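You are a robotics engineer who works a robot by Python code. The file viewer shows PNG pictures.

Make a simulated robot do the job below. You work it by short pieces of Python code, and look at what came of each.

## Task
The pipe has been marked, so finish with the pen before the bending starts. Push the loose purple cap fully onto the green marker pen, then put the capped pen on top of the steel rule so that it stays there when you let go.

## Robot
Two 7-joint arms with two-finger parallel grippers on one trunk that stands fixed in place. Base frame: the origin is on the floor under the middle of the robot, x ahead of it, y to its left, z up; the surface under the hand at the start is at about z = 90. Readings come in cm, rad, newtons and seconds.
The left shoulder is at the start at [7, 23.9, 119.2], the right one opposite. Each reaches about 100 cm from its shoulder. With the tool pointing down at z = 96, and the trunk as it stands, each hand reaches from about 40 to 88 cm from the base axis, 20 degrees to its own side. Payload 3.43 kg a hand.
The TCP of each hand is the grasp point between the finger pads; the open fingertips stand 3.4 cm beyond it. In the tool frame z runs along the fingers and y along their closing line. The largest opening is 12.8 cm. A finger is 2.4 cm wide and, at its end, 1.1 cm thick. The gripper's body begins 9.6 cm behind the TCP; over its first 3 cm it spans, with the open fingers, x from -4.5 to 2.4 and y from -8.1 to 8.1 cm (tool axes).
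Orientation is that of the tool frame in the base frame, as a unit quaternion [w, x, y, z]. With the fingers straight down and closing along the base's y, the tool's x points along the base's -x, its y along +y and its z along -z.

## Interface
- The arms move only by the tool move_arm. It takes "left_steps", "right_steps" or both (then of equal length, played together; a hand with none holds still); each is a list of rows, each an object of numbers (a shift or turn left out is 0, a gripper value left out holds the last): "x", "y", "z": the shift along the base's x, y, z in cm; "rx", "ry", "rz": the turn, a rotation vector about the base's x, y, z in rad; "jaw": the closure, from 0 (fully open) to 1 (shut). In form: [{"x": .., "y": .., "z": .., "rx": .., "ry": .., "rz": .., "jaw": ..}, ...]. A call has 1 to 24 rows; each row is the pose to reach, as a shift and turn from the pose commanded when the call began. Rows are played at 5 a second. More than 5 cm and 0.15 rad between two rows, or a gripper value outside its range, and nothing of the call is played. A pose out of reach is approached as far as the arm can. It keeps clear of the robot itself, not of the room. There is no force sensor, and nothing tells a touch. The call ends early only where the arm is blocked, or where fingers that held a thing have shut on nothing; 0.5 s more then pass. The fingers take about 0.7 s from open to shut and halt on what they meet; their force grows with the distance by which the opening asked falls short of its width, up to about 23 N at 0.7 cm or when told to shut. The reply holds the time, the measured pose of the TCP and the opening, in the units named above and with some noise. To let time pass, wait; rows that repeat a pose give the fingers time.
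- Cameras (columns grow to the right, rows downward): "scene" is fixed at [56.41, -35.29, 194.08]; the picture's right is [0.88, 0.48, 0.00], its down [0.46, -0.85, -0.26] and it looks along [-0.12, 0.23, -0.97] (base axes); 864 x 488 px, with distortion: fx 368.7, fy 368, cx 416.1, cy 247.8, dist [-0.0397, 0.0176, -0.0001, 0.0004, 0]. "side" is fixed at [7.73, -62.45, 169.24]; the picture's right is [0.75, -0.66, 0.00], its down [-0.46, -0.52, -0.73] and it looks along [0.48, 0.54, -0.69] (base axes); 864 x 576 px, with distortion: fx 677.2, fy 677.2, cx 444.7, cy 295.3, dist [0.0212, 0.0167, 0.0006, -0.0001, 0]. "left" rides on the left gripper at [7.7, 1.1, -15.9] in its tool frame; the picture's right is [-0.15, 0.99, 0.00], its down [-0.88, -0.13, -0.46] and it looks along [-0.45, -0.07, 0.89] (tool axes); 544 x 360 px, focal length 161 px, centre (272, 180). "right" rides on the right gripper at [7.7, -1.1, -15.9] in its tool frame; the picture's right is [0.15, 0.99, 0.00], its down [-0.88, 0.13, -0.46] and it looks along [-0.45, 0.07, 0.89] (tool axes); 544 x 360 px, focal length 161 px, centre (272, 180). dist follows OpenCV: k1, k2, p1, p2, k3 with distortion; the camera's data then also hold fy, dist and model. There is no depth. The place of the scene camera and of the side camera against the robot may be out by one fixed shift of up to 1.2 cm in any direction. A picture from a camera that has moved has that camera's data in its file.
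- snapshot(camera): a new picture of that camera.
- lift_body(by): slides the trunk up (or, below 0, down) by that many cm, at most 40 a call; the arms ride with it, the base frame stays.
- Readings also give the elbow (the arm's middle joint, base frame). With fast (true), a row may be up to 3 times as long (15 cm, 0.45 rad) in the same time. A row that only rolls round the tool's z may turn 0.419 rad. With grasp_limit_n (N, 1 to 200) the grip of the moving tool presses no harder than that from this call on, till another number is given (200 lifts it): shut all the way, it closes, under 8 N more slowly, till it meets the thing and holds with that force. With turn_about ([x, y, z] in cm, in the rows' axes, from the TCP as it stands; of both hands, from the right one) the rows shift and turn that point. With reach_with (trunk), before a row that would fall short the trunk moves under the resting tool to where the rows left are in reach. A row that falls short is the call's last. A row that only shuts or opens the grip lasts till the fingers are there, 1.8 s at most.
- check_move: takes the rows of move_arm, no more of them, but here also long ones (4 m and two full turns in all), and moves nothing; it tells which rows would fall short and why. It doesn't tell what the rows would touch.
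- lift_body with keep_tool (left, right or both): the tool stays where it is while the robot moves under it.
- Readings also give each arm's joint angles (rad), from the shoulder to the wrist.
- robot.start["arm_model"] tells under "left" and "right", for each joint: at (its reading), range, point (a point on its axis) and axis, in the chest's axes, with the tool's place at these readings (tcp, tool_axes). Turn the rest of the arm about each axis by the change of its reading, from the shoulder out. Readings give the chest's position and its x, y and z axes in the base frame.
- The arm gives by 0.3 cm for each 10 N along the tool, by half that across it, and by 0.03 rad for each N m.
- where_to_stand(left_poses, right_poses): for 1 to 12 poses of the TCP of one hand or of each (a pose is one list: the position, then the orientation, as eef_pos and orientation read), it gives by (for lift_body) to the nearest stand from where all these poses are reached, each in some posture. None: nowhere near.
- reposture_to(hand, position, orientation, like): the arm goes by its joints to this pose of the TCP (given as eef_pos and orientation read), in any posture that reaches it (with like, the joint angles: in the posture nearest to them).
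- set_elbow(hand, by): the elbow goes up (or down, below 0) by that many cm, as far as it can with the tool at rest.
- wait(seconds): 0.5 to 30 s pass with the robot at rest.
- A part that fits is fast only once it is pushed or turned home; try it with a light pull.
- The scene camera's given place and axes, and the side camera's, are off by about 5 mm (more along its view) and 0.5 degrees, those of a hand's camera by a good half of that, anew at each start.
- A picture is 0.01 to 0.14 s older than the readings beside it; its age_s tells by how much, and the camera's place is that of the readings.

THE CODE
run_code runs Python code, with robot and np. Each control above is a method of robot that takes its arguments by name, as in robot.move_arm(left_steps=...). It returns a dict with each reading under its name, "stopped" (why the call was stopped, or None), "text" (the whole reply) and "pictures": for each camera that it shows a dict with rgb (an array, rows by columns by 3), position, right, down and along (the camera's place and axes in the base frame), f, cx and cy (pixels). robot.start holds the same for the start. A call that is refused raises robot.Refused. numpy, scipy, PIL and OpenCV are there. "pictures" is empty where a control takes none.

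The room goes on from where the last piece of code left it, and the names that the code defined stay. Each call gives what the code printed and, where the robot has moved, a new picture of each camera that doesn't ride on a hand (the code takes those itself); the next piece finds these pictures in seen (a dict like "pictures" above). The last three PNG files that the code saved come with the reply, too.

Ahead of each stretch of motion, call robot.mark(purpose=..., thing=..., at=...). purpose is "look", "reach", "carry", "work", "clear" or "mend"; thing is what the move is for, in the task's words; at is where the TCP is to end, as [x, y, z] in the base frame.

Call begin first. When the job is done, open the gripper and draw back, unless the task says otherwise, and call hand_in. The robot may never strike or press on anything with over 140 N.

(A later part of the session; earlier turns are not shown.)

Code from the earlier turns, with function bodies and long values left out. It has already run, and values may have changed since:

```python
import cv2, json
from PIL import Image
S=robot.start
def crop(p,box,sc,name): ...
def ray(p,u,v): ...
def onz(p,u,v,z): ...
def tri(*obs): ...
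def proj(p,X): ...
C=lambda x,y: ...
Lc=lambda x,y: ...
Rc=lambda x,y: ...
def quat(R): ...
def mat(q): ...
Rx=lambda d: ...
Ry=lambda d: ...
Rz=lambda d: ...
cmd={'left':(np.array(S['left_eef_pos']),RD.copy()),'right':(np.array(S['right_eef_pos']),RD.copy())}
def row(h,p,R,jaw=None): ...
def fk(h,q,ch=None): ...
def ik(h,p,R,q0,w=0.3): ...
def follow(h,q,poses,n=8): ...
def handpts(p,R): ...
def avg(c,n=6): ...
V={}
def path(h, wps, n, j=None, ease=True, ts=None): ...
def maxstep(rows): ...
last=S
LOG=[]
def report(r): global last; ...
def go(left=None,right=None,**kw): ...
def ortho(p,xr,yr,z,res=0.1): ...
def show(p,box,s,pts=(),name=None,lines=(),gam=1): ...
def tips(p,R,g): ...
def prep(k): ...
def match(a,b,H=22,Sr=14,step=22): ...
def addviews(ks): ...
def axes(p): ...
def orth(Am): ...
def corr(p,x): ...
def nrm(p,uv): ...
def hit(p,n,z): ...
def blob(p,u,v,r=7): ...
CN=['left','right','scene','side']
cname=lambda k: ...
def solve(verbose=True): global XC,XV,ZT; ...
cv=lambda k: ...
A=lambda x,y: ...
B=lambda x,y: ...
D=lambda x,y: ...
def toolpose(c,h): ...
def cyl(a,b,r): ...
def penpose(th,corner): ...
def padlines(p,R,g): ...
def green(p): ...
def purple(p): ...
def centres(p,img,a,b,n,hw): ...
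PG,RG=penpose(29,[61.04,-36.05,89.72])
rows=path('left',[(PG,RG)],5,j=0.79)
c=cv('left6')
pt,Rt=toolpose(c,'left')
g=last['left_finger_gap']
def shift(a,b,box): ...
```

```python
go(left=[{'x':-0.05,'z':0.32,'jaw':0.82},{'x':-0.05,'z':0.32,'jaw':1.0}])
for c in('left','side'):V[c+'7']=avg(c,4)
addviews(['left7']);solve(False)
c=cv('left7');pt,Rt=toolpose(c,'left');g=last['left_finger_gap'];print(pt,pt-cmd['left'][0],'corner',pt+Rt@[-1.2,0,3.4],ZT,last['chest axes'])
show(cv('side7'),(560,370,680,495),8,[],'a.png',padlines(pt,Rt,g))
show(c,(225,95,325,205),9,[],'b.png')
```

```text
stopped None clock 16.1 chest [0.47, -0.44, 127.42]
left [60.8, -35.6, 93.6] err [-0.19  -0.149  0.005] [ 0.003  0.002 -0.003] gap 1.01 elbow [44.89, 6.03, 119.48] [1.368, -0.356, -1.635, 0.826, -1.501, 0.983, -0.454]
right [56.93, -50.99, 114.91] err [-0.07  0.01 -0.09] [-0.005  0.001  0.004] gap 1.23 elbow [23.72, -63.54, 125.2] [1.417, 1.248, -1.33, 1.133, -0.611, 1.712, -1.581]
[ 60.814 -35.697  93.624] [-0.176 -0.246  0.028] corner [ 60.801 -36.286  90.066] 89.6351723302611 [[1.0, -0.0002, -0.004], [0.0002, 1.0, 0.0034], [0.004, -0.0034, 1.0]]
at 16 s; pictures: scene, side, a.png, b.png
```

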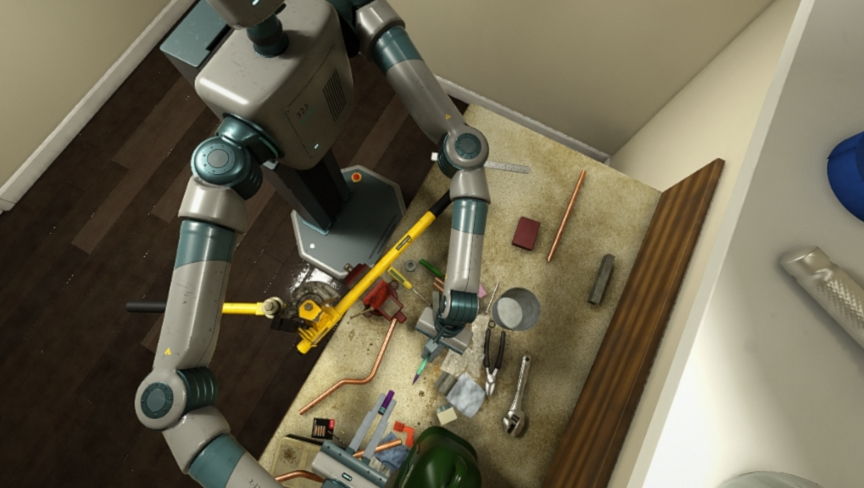

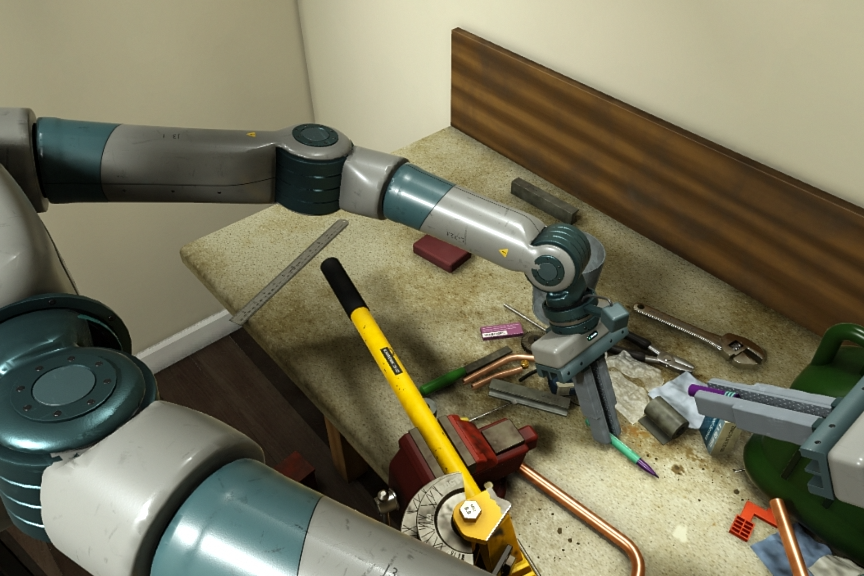

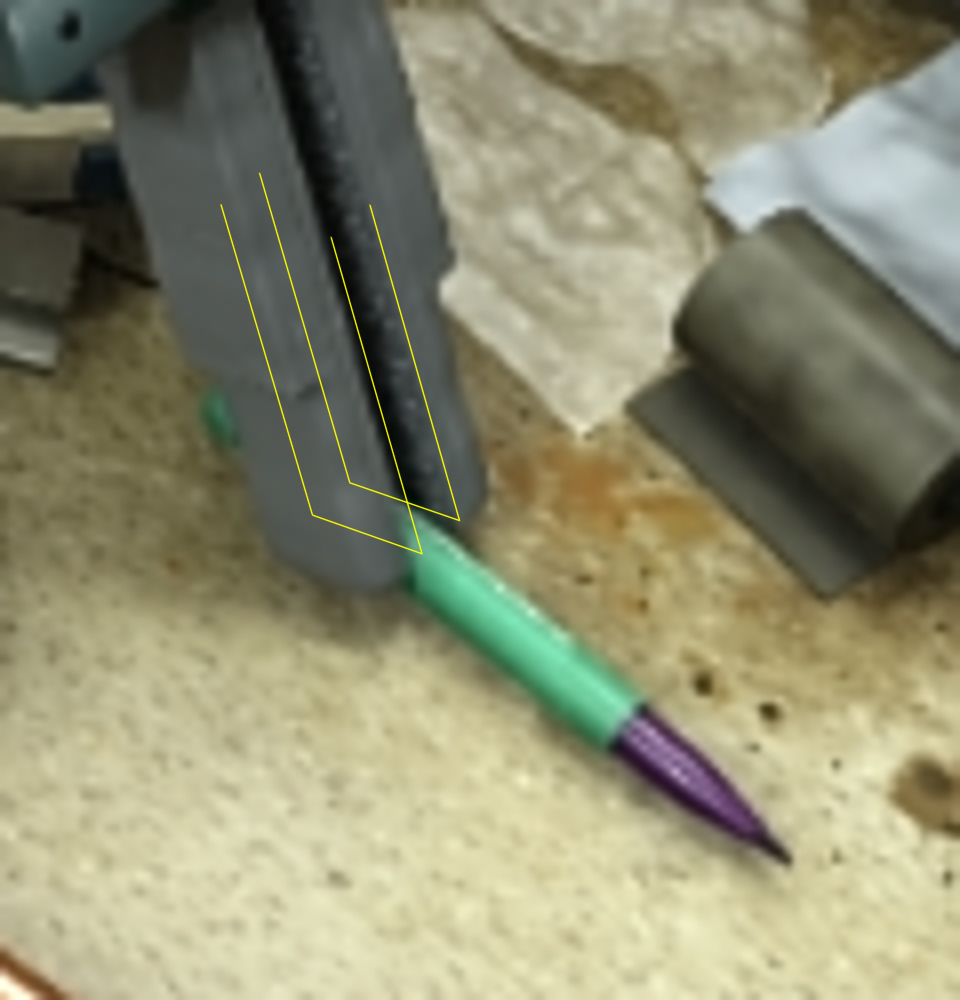

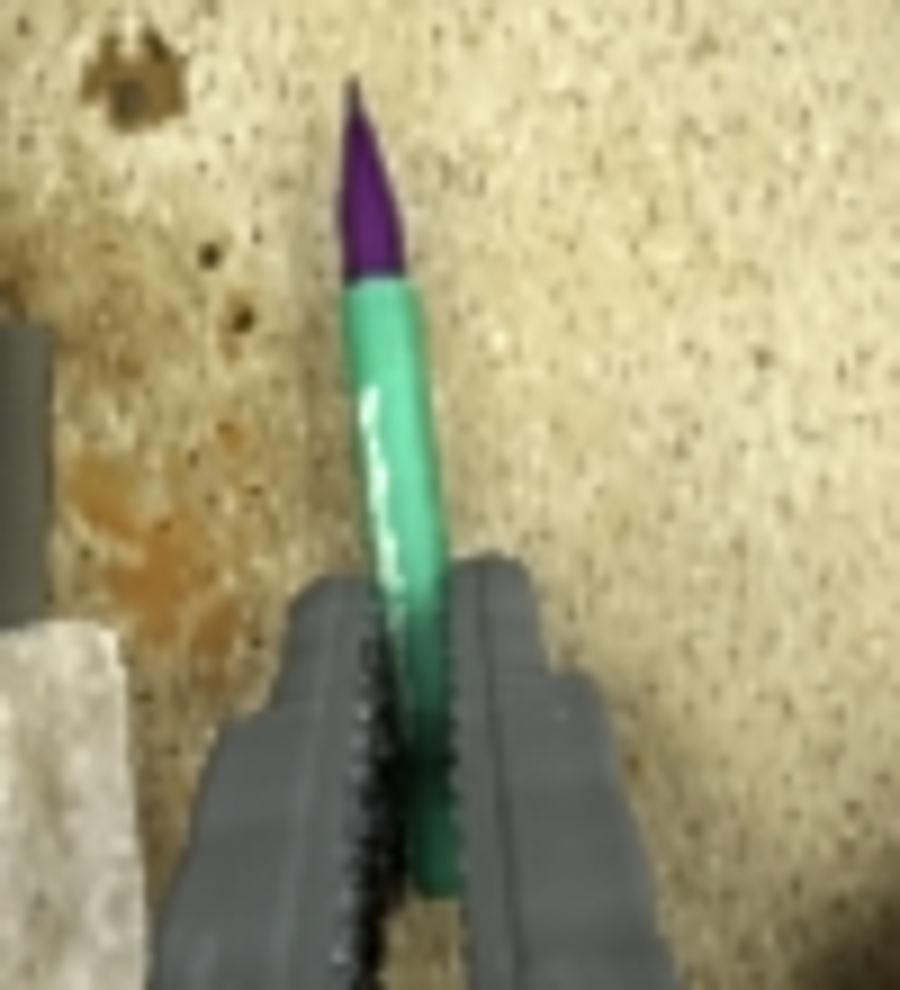

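```python
PICK=(cmd['left'][0].copy(),cmd['left'][1].copy())
RL=Rx(-30)@RG;PL=np.array([57.08,-35.1,109.33])
rows=path('left',[([60.7,-35.0,97.5],Rx(-2)@RG),([58.2,-33.8,105.5],Rx(-22)@RG),(PL,RL)],12)
c=robot.check_move(left_steps=rows)['text'];print(maxstep(rows),c)
robot.mark(purpose='carry',thing='green marker pen',at=[float(a) for a in PL])
if 'every' in c:
    go(left=rows)
    for c in CN:V[c+'8']=avg(c,6)
    show(cv('side8'),(590,350,760,440),8,[],'a.png')
    a=show(cv('left8'),(225,65,315,205),7);b=show(cv('right8'),(235,90,325,230),7)
    Image.fromarray(np.hstack([a,b])).save('b.png')
    show(cv('scene8'),(355,320,445,430),9,[],'c.png')
```

```text
(np.float64(1.81), np.float64(0.07)) every row is in reach
stopped None clock 18.9 chest [0.58, -0.33, 127.22]
left [56.87, -35.19, 109.25] err [-0.21 -0.09 -0.08] [-0.003  0.001 -0.004] gap 1.01 elbow [49.02, 18.37, 119.31] [1.375, -0.056, -1.454, 1.405, -1.592, 0.642, -0.229]
right [56.94, -50.96, 114.9] err [-0.06  0.04 -0.1 ] [-0.005  0.001  0.004] gap 1.23 elbow [23.72, -63.54, 125.2] [1.415, 1.248, -1.33, 1.131, -0.611, 1.714, -1.583]
at 19 s; pictures: scene, side, a.png, b.png, c.png
```

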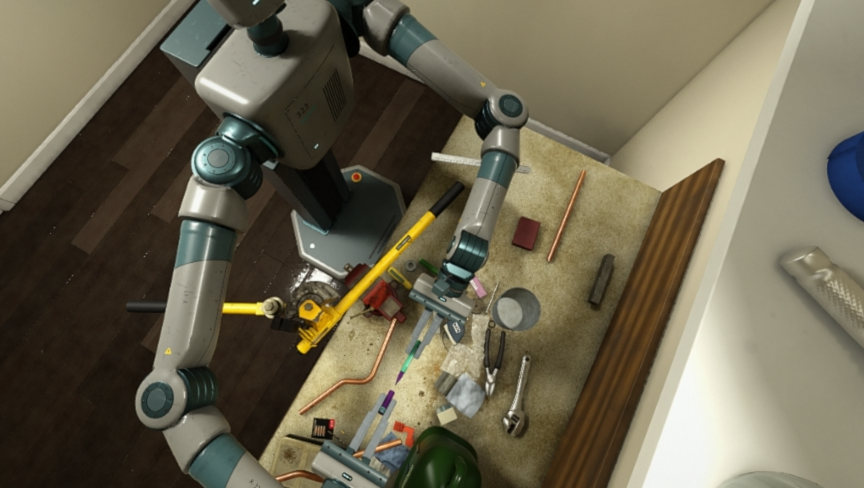

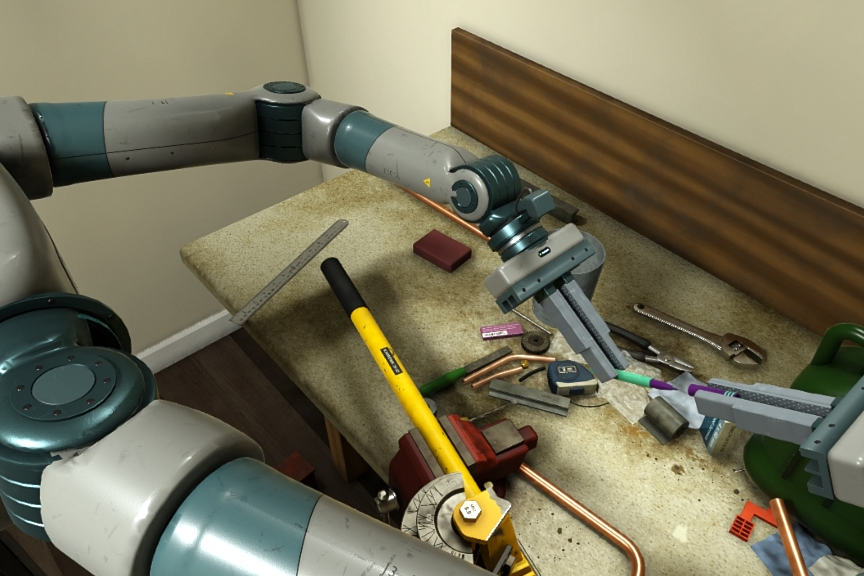

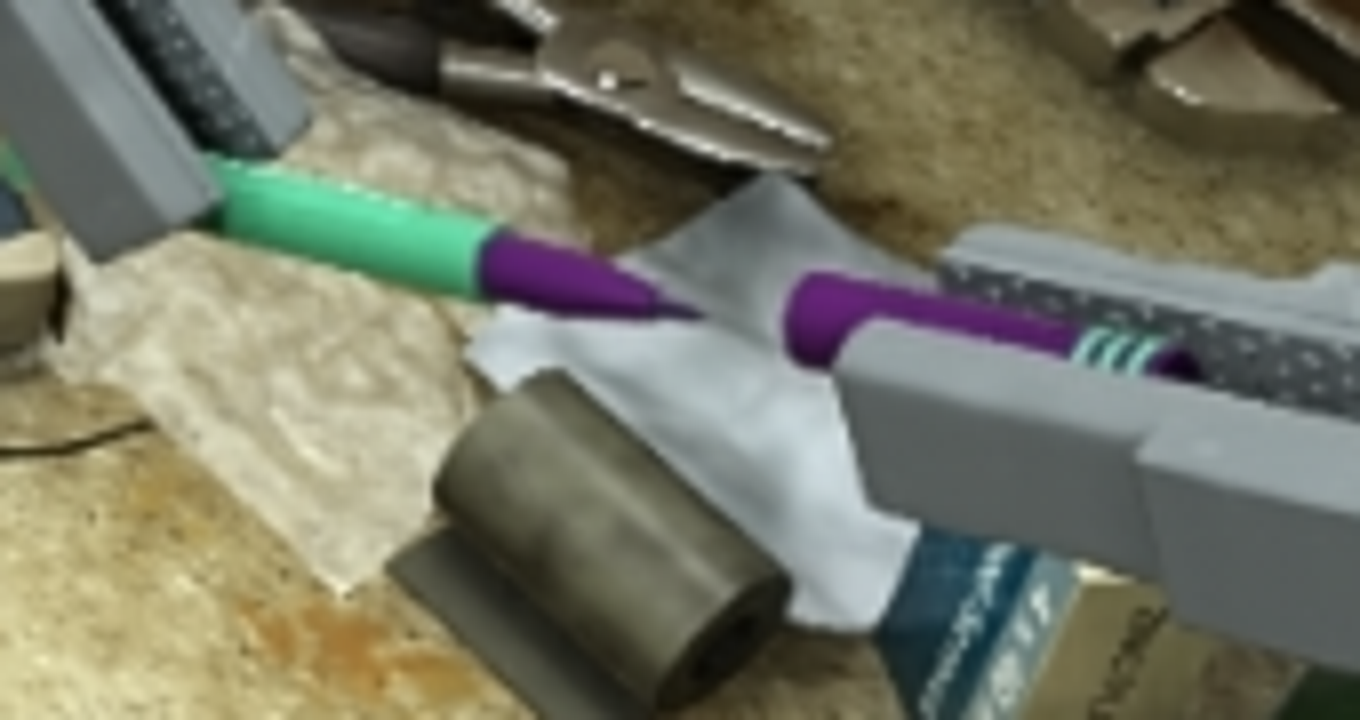

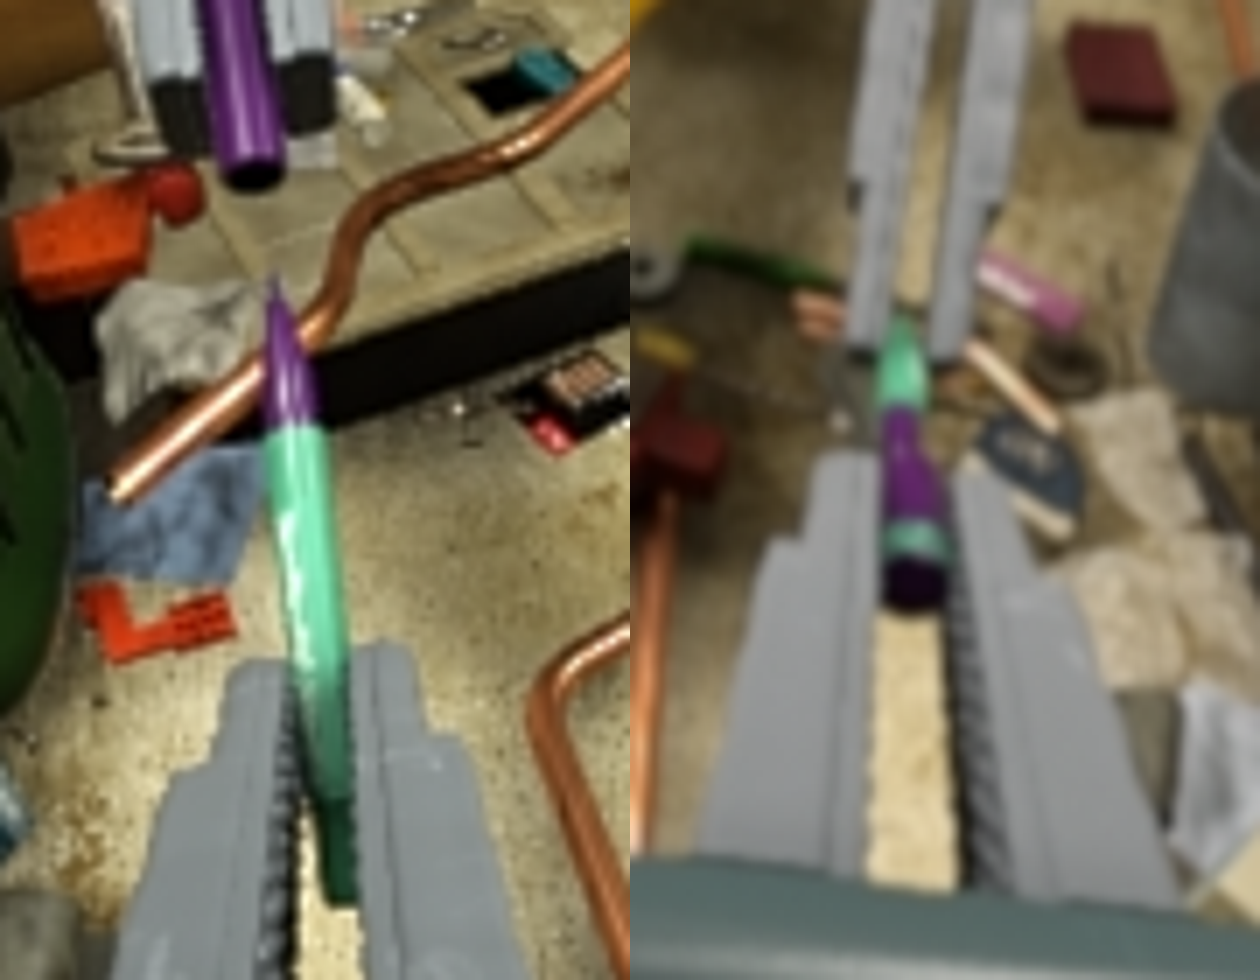

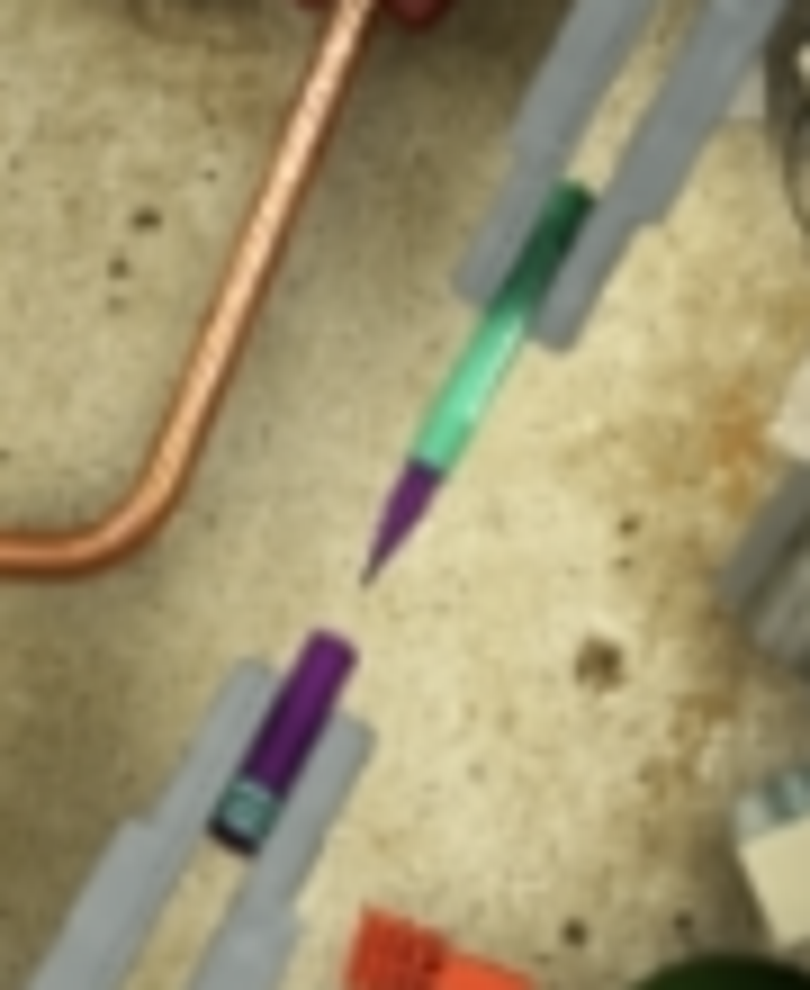

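```python
def pk(k,box,s): return lambda x,y:(cv(k),box[0]+x/s-.5,box[1]+y/s-.5)
sS,sL,sC=pk('side8',(590,350),8),pk('left8',(225,65),7),pk('scene8',(355,320),9)
ob={'tip':(sS(712,316),sC(364,587),sL(273,272)),'sh':(sS(490,264),sC(428,466),sL(296,430)),'mouth':(sS(815,319),sC(337,643),sL(252,173))}
T={}
for k,o in ob.items():
    T[k]=tri(*o)[0];print(k,tri(*o),tri(*o[:2]),tri(o[0],o[2]))
d=np.array([0,-.866,.5]);up=np.array([0,.5,.866]);E=np.array([[1,0,0],up,d])
print('mouth-tip',E@(T['mouth']-T['tip']),'tip-sh',E@(T['tip']-T['sh']))
print(toolpose(cv('left8'),'left')[0],toolpose(cv('right8'),'right')[0])
# strips rectified along the nominal axis: columns = cm along the axis, rows = cm across it
def strip(p,o,d,s0,s1,hw=1.5,k=80):
    v=o-p['position'];n=np.cross(d,v);n/=np.linalg.norm(n)
    if n[0]<0:n=-n
    s=np.arange(s0,s1,1/k);t=np.arange(hw,-hw-1e-6,-1/k)
    X=o+s[None,:,None]*d+t[:,None,None]*n;uv=proj(p,X.reshape(-1,3)).reshape(len(t),len(s),2).astype(np.float32)
    return cv2.remap(p['f32'],uv[...,0],uv[...,1],cv2.INTER_CUBIC).clip(0,255),s,t,n
def strips(tag,o,d,s0,s1,name,cams=('side','left','scene')):
    ims=[];R={}
    for c in cams:
        im,s,t,n=strip(cv(c+tag),o,d,s0,s1);R[c]=(im,s,t,n);print(c,E@n)
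        im=im.astype(np.uint8).copy()
        for tt in(-.6,0,.6):im[int(round((1.5-tt)*80)),::6]=(255,255,0)
        for x in range(int(np.ceil(s0)),int(s1)+1):
            j=min(int((x-s0)*80),im.shape[1]-1);im[:12,j]=255;cv2.putText(im,str(x),(j+2,22),0,.45,(255,0,0))
        ims.append(im)
    Image.fromarray(np.vstack(ims)).save(name);return R
ST=strips('8',T['tip'],d,-12.5,7.5,'a.png')
```

```text
tip (array([ 56.899, -45.446, 111.459]), [0.04, 0.06, 0.03]) (array([ 56.925, -45.435, 111.384]), [0.04, 0.04]) (array([ 56.891, -45.492, 111.456]), [0.01, 0.01])
sh (array([ 56.803, -42.496, 110.041]), [0.17, 0.13, 0.15]) (array([ 56.886, -42.423, 109.69 ]), [0.01, 0.01]) (array([ 56.737, -42.567, 110.059]), [0.14, 0.14])
mouth (array([ 56.965, -46.695, 112.606]), [0.09, 0.07, 0.09]) (array([ 56.983, -46.674, 112.444]), [0.03, 0.03]) (array([ 56.96 , -46.754, 112.604]), [0.08, 0.08])
mouth-tip [0.067 0.369 1.655] tip-sh [ 0.096 -0.247  3.263]
[ 56.957 -35.15  109.336] [ 56.823 -51.028 114.977]
side [0.641 0.767 0.   ]
left [0.999 0.052 0.   ]
scene [ 1.    -0.004  0.   ]
at 19 s; pictures: a.png
```

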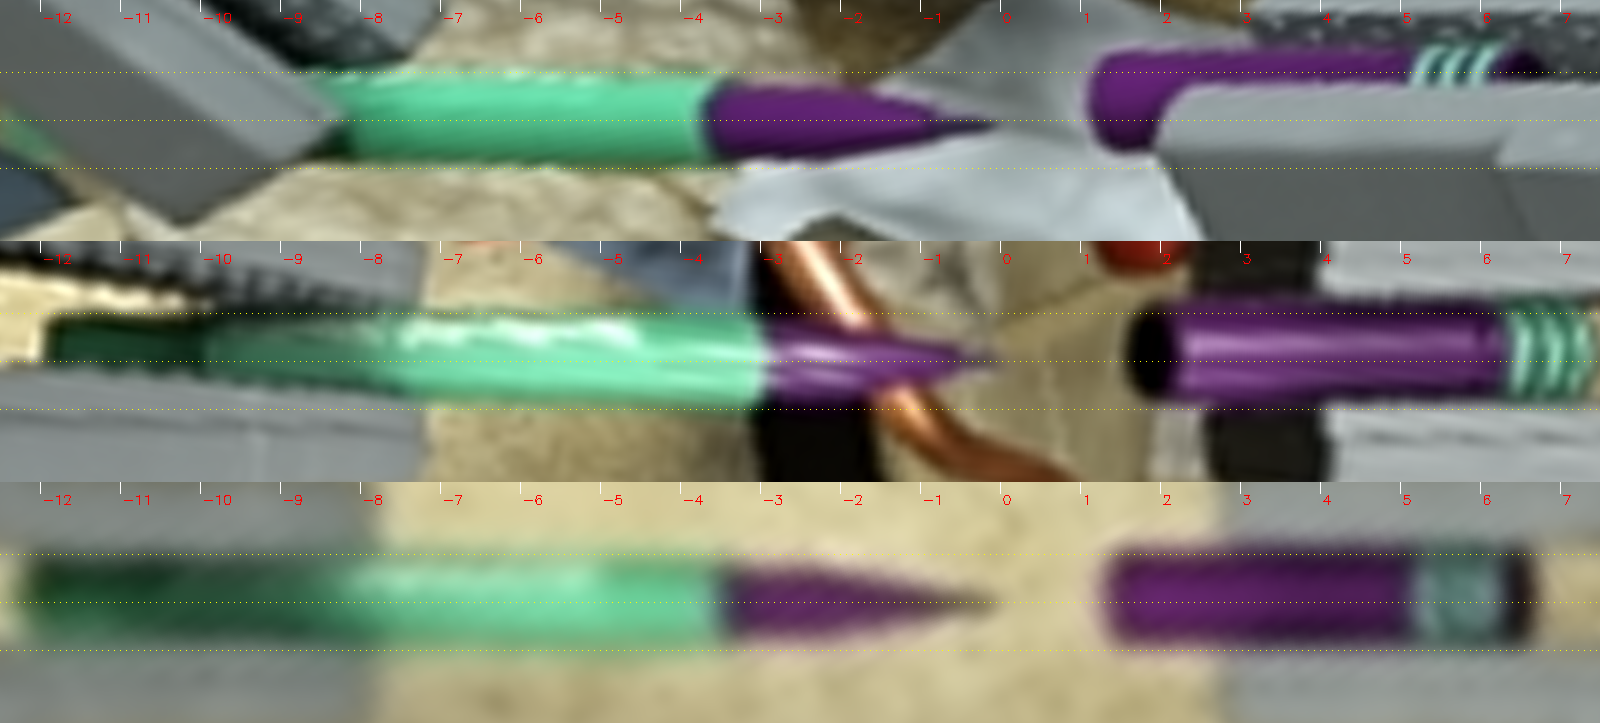

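```python
from scipy.ndimage import gaussian_filter1d
def edges(st,s0,s1,t_hi,t_lo,col,w=.25):
    im,s,t,n=st;pr=im[:,(s>=s0)&(s<s1)].mean(1)
    out=[]
    for t0,sg in((t_hi,1),(t_lo,-1)):
        if t0 is None:out.append(np.nan);continue
        f={'g':pr[:,1]-pr[:,0],'p':pr[:,1],'c':pr[:,2]-pr[:,1]}[col]
        g=np.abs(gaussian_filter1d(f,5,order=1));m=np.where(abs(t-t0)<w)[0];out.append(t[m[g[m].argmax()]])
    return np.array([(s0+s1)/2,out[0],out[1],(out[0]+out[1])/2,out[0]-out[1]])
for c in ST:
    print(c)
    for s0 in(-8,-7,-6,-5):print(edges(ST[c],s0,s0+1,.6,-.55,'g'))
    print(edges(ST[c],-2.9,-2.2,.48,-.48,'c'));print(edges(ST[c],-1.3,-.9,.22,-.28,'c'))
    for s0 in((1.5,2,2.5,3.5,4,4.5) if c=='side' else(2.4,3,3.6,4.2,4.8)):print(edges(ST[c],s0,s0+.45,.8,-.45 if c!='side' or s0<1.6 else None,'c'))
```

```text
side
[-7.5    0.563 -0.5    0.031  1.062]
[-6.5    0.563 -0.512  0.025  1.075]
[-5.5    0.55  -0.525  0.013  1.075]
[-4.5    0.55  -0.525  0.013  1.075]
[-2.55   0.413 -0.375  0.019  0.787]
[-1.1    0.238 -0.212  0.013  0.45 ]
[ 1.725  0.85  -0.262  0.294  1.112]
[2.225 0.85    nan   nan   nan]
[2.725 0.863   nan   nan   nan]
[3.725 0.875   nan   nan   nan]
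[4.225 0.888   nan   nan   nan]
[4.725 0.875   nan   nan   nan]
left
[-7.5    0.638 -0.4    0.119  1.037]
[-6.5    0.638 -0.487  0.075  1.125]
[-5.5    0.65  -0.5    0.075  1.15 ]
[-4.5    0.638 -0.525  0.056  1.162]
[-2.55   0.55  -0.537  0.006  1.087]
[-1.1    0.25  -0.3   -0.025  0.55 ]
[ 2.625  0.75  -0.537  0.106  1.287]
[ 3.225  0.75  -0.55   0.1    1.3  ]
[ 3.825  0.713 -0.45   0.131  1.162]
[ 4.425  0.663 -0.362  0.15   1.025]
[ 5.025  0.65  -0.35   0.15   1.   ]
scene
[-7.5    0.413 -0.487 -0.037  0.9  ]
[-6.5    0.425 -0.5   -0.037  0.925]
[-5.5    0.45  -0.525 -0.037  0.975]
[-4.5    0.513 -0.512  0.     1.025]
[-2.55   0.363 -0.412 -0.025  0.775]
[-1.1    0.3   -0.325 -0.012  0.625]
[ 2.625  0.588 -0.475  0.056  1.062]
[ 3.225  0.563 -0.4    0.081  0.962]
[ 3.825  0.55  -0.375  0.088  0.925]
[ 4.425  0.55  -0.375  0.088  0.925]
[ 5.025  0.55  -0.425  0.063  0.975]
at 19 s; pictures: none, as the robot has not moved
```

```python
def rowsv(vs): return [dict(x=float(v[0]),y=float(v[1]),z=float(v[2])) for v in vs]
lat=np.array([-.12,0,0])-.25*up
robot.mark(purpose='work',thing='purple cap',at=[float(a) for a in cmd['right'][0]+lat-5.6*d])
go(right=rowsv([lat*a-d*b for a,b in((.6,.4),(1,1.0),(1,1.8),(1,2.6),(1,3.3),(1,3.7))]))
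for c in CN:V[c+'9']=avg(c,5)
ST=strips('9',T['tip'],d,-12.5,7.5,'a.png')
for c in ST:
    print(c)
    for s0 in(-8,-6.5,-5):print(edges(ST[c],s0,s0+1,.6,-.55,'g'))
    for s0 in((-2.2,-1,0,.8) if c=='side' else(-1.3,-.7,0,.8)):print(edges(ST[c],s0,s0+.45,.62,-.6 if c!='side' or s0<-2 else None,'c'))
```

```text
stopped None clock 20.6 chest [0.59, -0.32, 127.22]
left [56.89, -35.15, 109.3] err [-0.19 -0.05 -0.03] [-0.001 -0.    -0.003] gap 1.01 elbow [49.13, 18.17, 119.54] [1.375, -0.054, -1.452, 1.405, -1.588, 0.642, -0.232]
right [56.8, -47.87, 113.1] err [-0.08   0.051  0.166] [-0.005  0.001  0.004] gap 1.23 elbow [22.71, -63.89, 124.75] [1.365, 1.265, -1.328, 1.25, -0.602, 1.604, -1.567]
side [0.641 0.767 0.   ]
left [ 0.999  0.051 -0.   ]
scene [ 1.    -0.004  0.   ]
side
[-7.5    0.625 -0.437  0.094  1.062]
[-6.     0.625 -0.437  0.094  1.062]
[-4.5    0.613 -0.462  0.075  1.075]
[-1.975  0.6   -0.5    0.05   1.1  ]
[-0.775  0.625    nan    nan    nan]
[0.225 0.625   nan   nan   nan]
[1.025 0.625   nan   nan   nan]
left
[-7.5    0.638 -0.4    0.119  1.037]
[-6.     0.675 -0.487  0.094  1.162]
[-4.5    0.65  -0.525  0.063  1.175]
[-1.075  0.563 -0.687 -0.062  1.25 ]
[-0.475  0.613 -0.7   -0.044  1.312]
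[ 0.225  0.55  -0.575 -0.012  1.125]
[ 1.025  0.538 -0.525  0.006  1.062]
scene
[-7.5    0.438 -0.462 -0.012  0.9  ]
[-6.     0.425 -0.5   -0.037  0.925]
[-4.5    0.525 -0.5    0.013  1.025]
[-1.075  0.425 -0.575 -0.075  1.   ]
[-0.475  0.425 -0.562 -0.069  0.987]
[ 0.225  0.4   -0.525 -0.062  0.925]
[ 1.025  0.375 -0.537 -0.081  0.912]
at 21 s; pictures: scene, side, a.png
```

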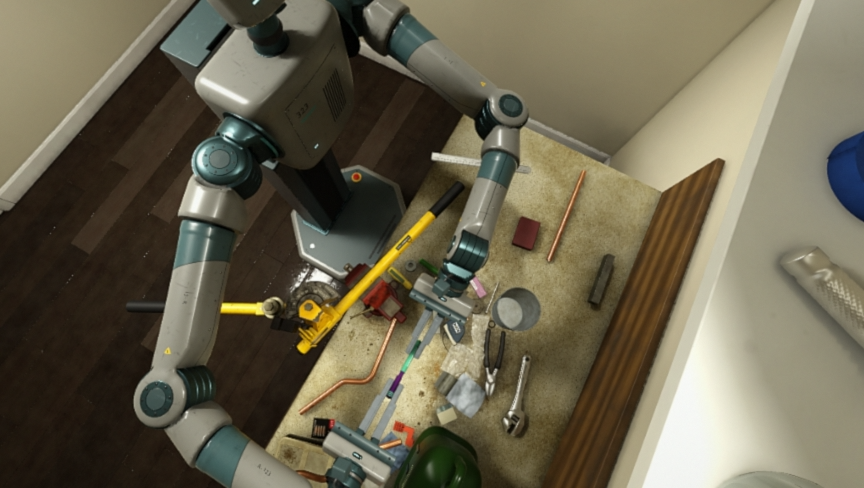

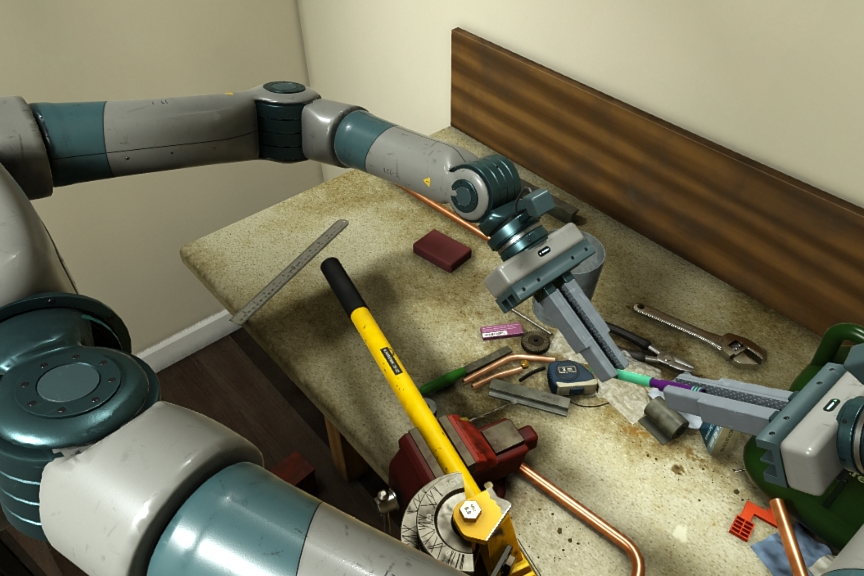

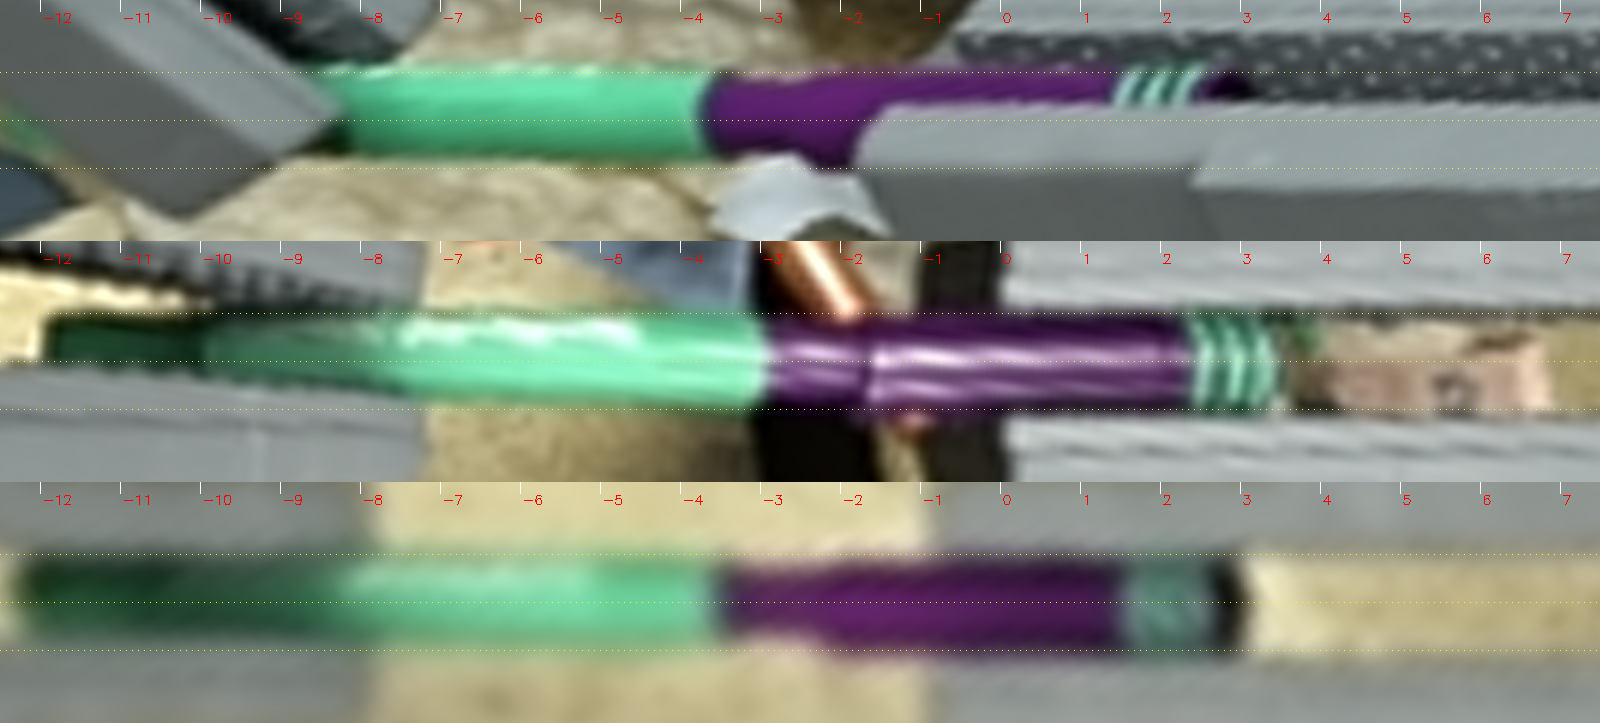

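```python
lat=np.array([.06,0,0])+.02*up
go(right=rowsv([lat*a-d*b for a,b in((1,.45),(1,.9),(1,1.3),(1,1.65),(1,1.95))]))
for c in CN:V[c+'10']=avg(c,5)
ST=strips('10',T['tip'],d,-13.5,6.5,'a.png')
for h in('left','right'):print(h,E@(np.array(last[h+'_eef_pos'])-cmd[h][0]),E@(toolpose(cv(h+'10'),h)[0]-cmd[h][0]))
```

```text
stopped None clock 22.0 chest [0.59, -0.3, 127.22]
left [56.98, -34.71, 109.1] err [-0.1   0.39 -0.23] [0.009 0.002 0.006] gap 1.01 elbow [48.99, 18.62, 119.81] [1.381, -0.049, -1.459, 1.412, -1.6, 0.646, -0.211]
right [56.81, -46.45, 112.25] err [-0.13  -0.228  0.274] [-0.005  0.    -0.   ] gap 1.23 elbow [22.36, -63.84, 124.26] [1.344, 1.265, -1.328, 1.29, -0.602, 1.559, -1.56]
side [0.641 0.767 0.   ]
left [0.999 0.052 0.   ]
scene [ 1.    -0.004  0.   ]
left [-0.1   -0.004 -0.453] [-0.069  0.041 -0.398]
right [-0.13   0.123  0.334] [-0.09   0.16   0.392]
at 22 s; pictures: scene, side, a.png
```

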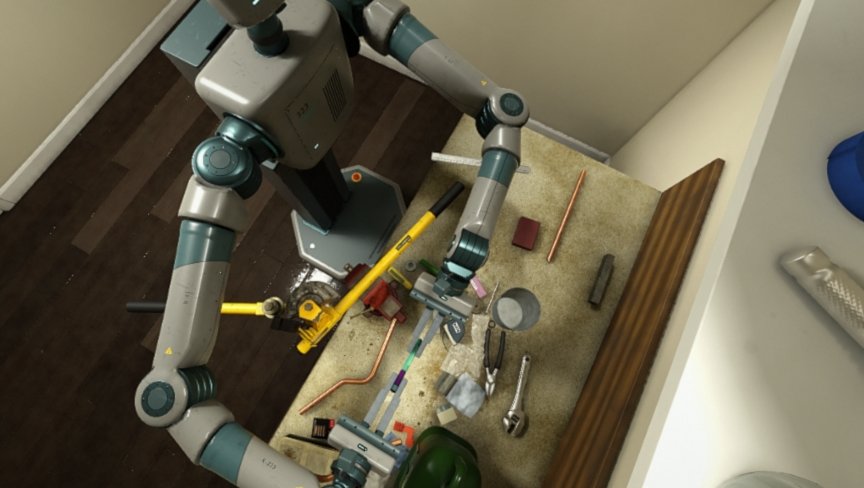

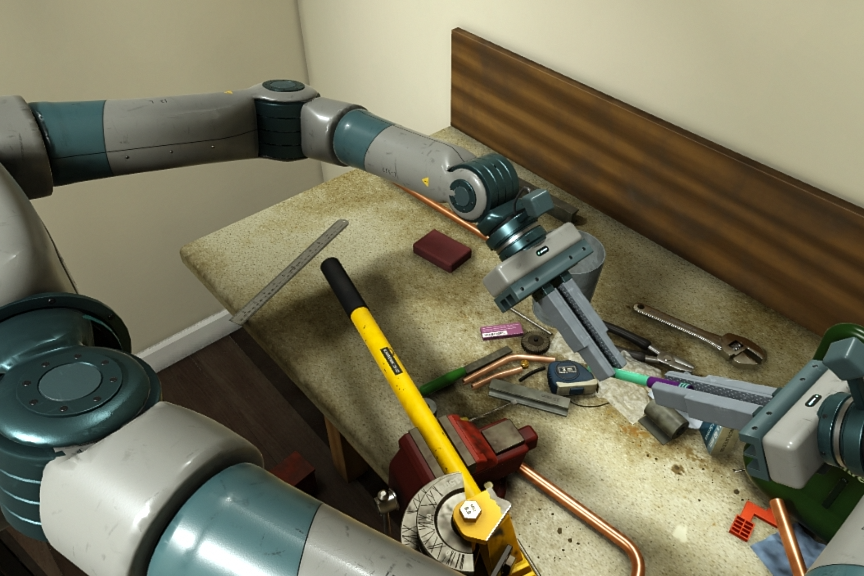

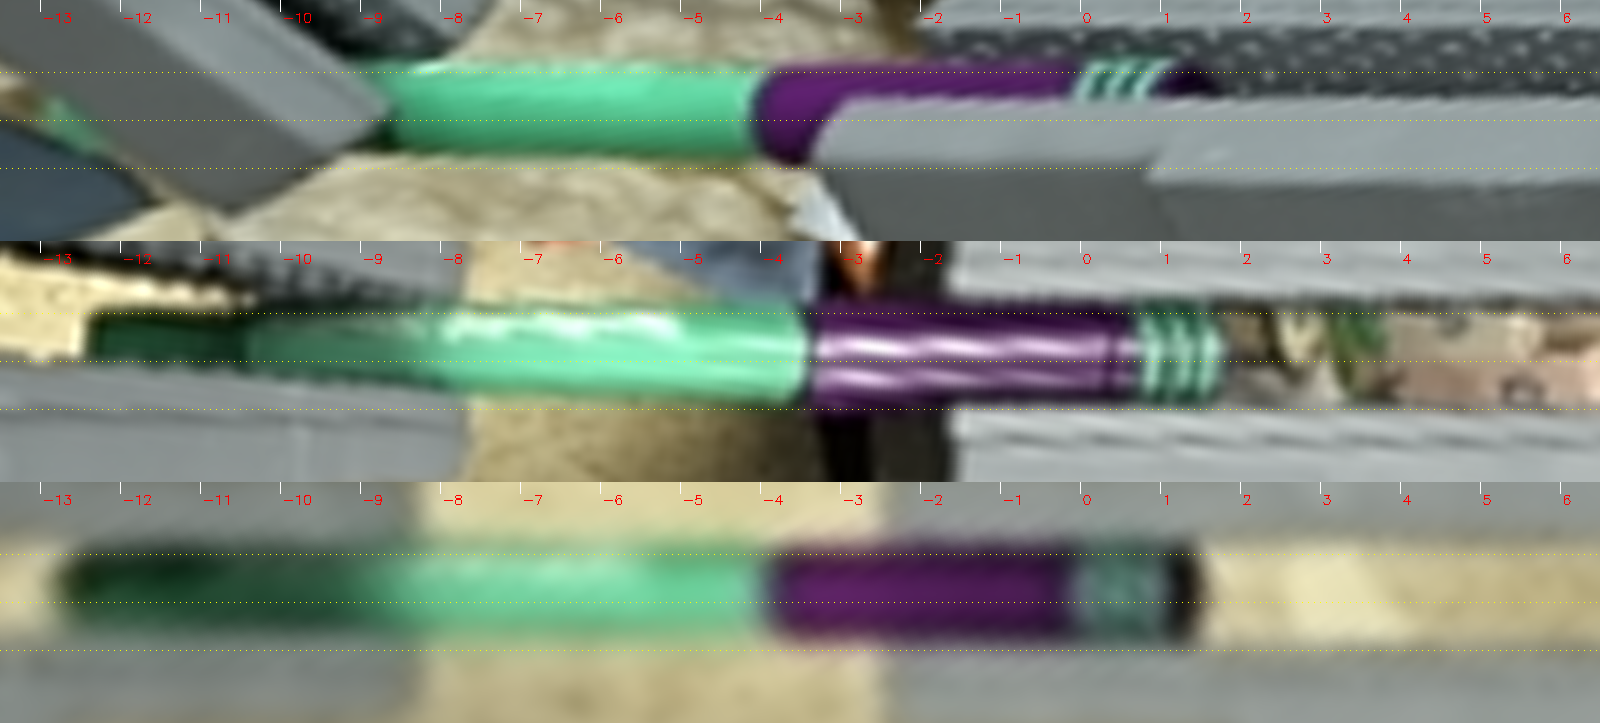

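```python
go(right=rowsv([-d*b for b in(.25,.45,.6)]))
for c in CN:V[c+'11']=avg(c,5)
ST=strips('11',T['tip'],d,-13.5,6.5,'a.png')
for h in('left','right'):print(h,E@(np.array(last[h+'_eef_pos'])-cmd[h][0]),E@(toolpose(cv(h+'11'),h)[0]-cmd[h][0]))
Image.fromarray(np.hstack([show(V['left'+k],(248,75,288,200),8,gam=.55) for k in('8','9','10','11')])).save('b.png')
Image.fromarray(np.hstack([show(V['right'+k],(256,120,296,190),8,gam=.7) for k in('8','9','10','11')])).save('c.png')
```

```text
stopped None clock 22.9 chest [0.59, -0.31, 127.22]
left [56.85, -34.55, 109.1] err [-0.23  0.55 -0.23] [ 0.014  0.002 -0.001] gap 1.01 elbow [49.02, 18.89, 119.48] [1.379, -0.045, -1.461, 1.414, -1.597, 0.649, -0.215]
right [56.97, -46.24, 112.11] err [ 0.03  -0.538  0.434] [-0.003 -0.002 -0.005] gap 1.23 elbow [22.74, -63.8, 124.34] [1.339, 1.269, -1.326, 1.3, -0.602, 1.545, -1.559]
side [0.641 0.767 0.   ]
left [ 0.999  0.05  -0.   ]
scene [ 1.    -0.004  0.   ]
left [-0.23   0.076 -0.591] [-0.094  0.059 -0.557]
right [0.03  0.107 0.683] [-0.098  0.034  0.717]
at 23 s; pictures: scene, side, a.png, b.png, c.png
```

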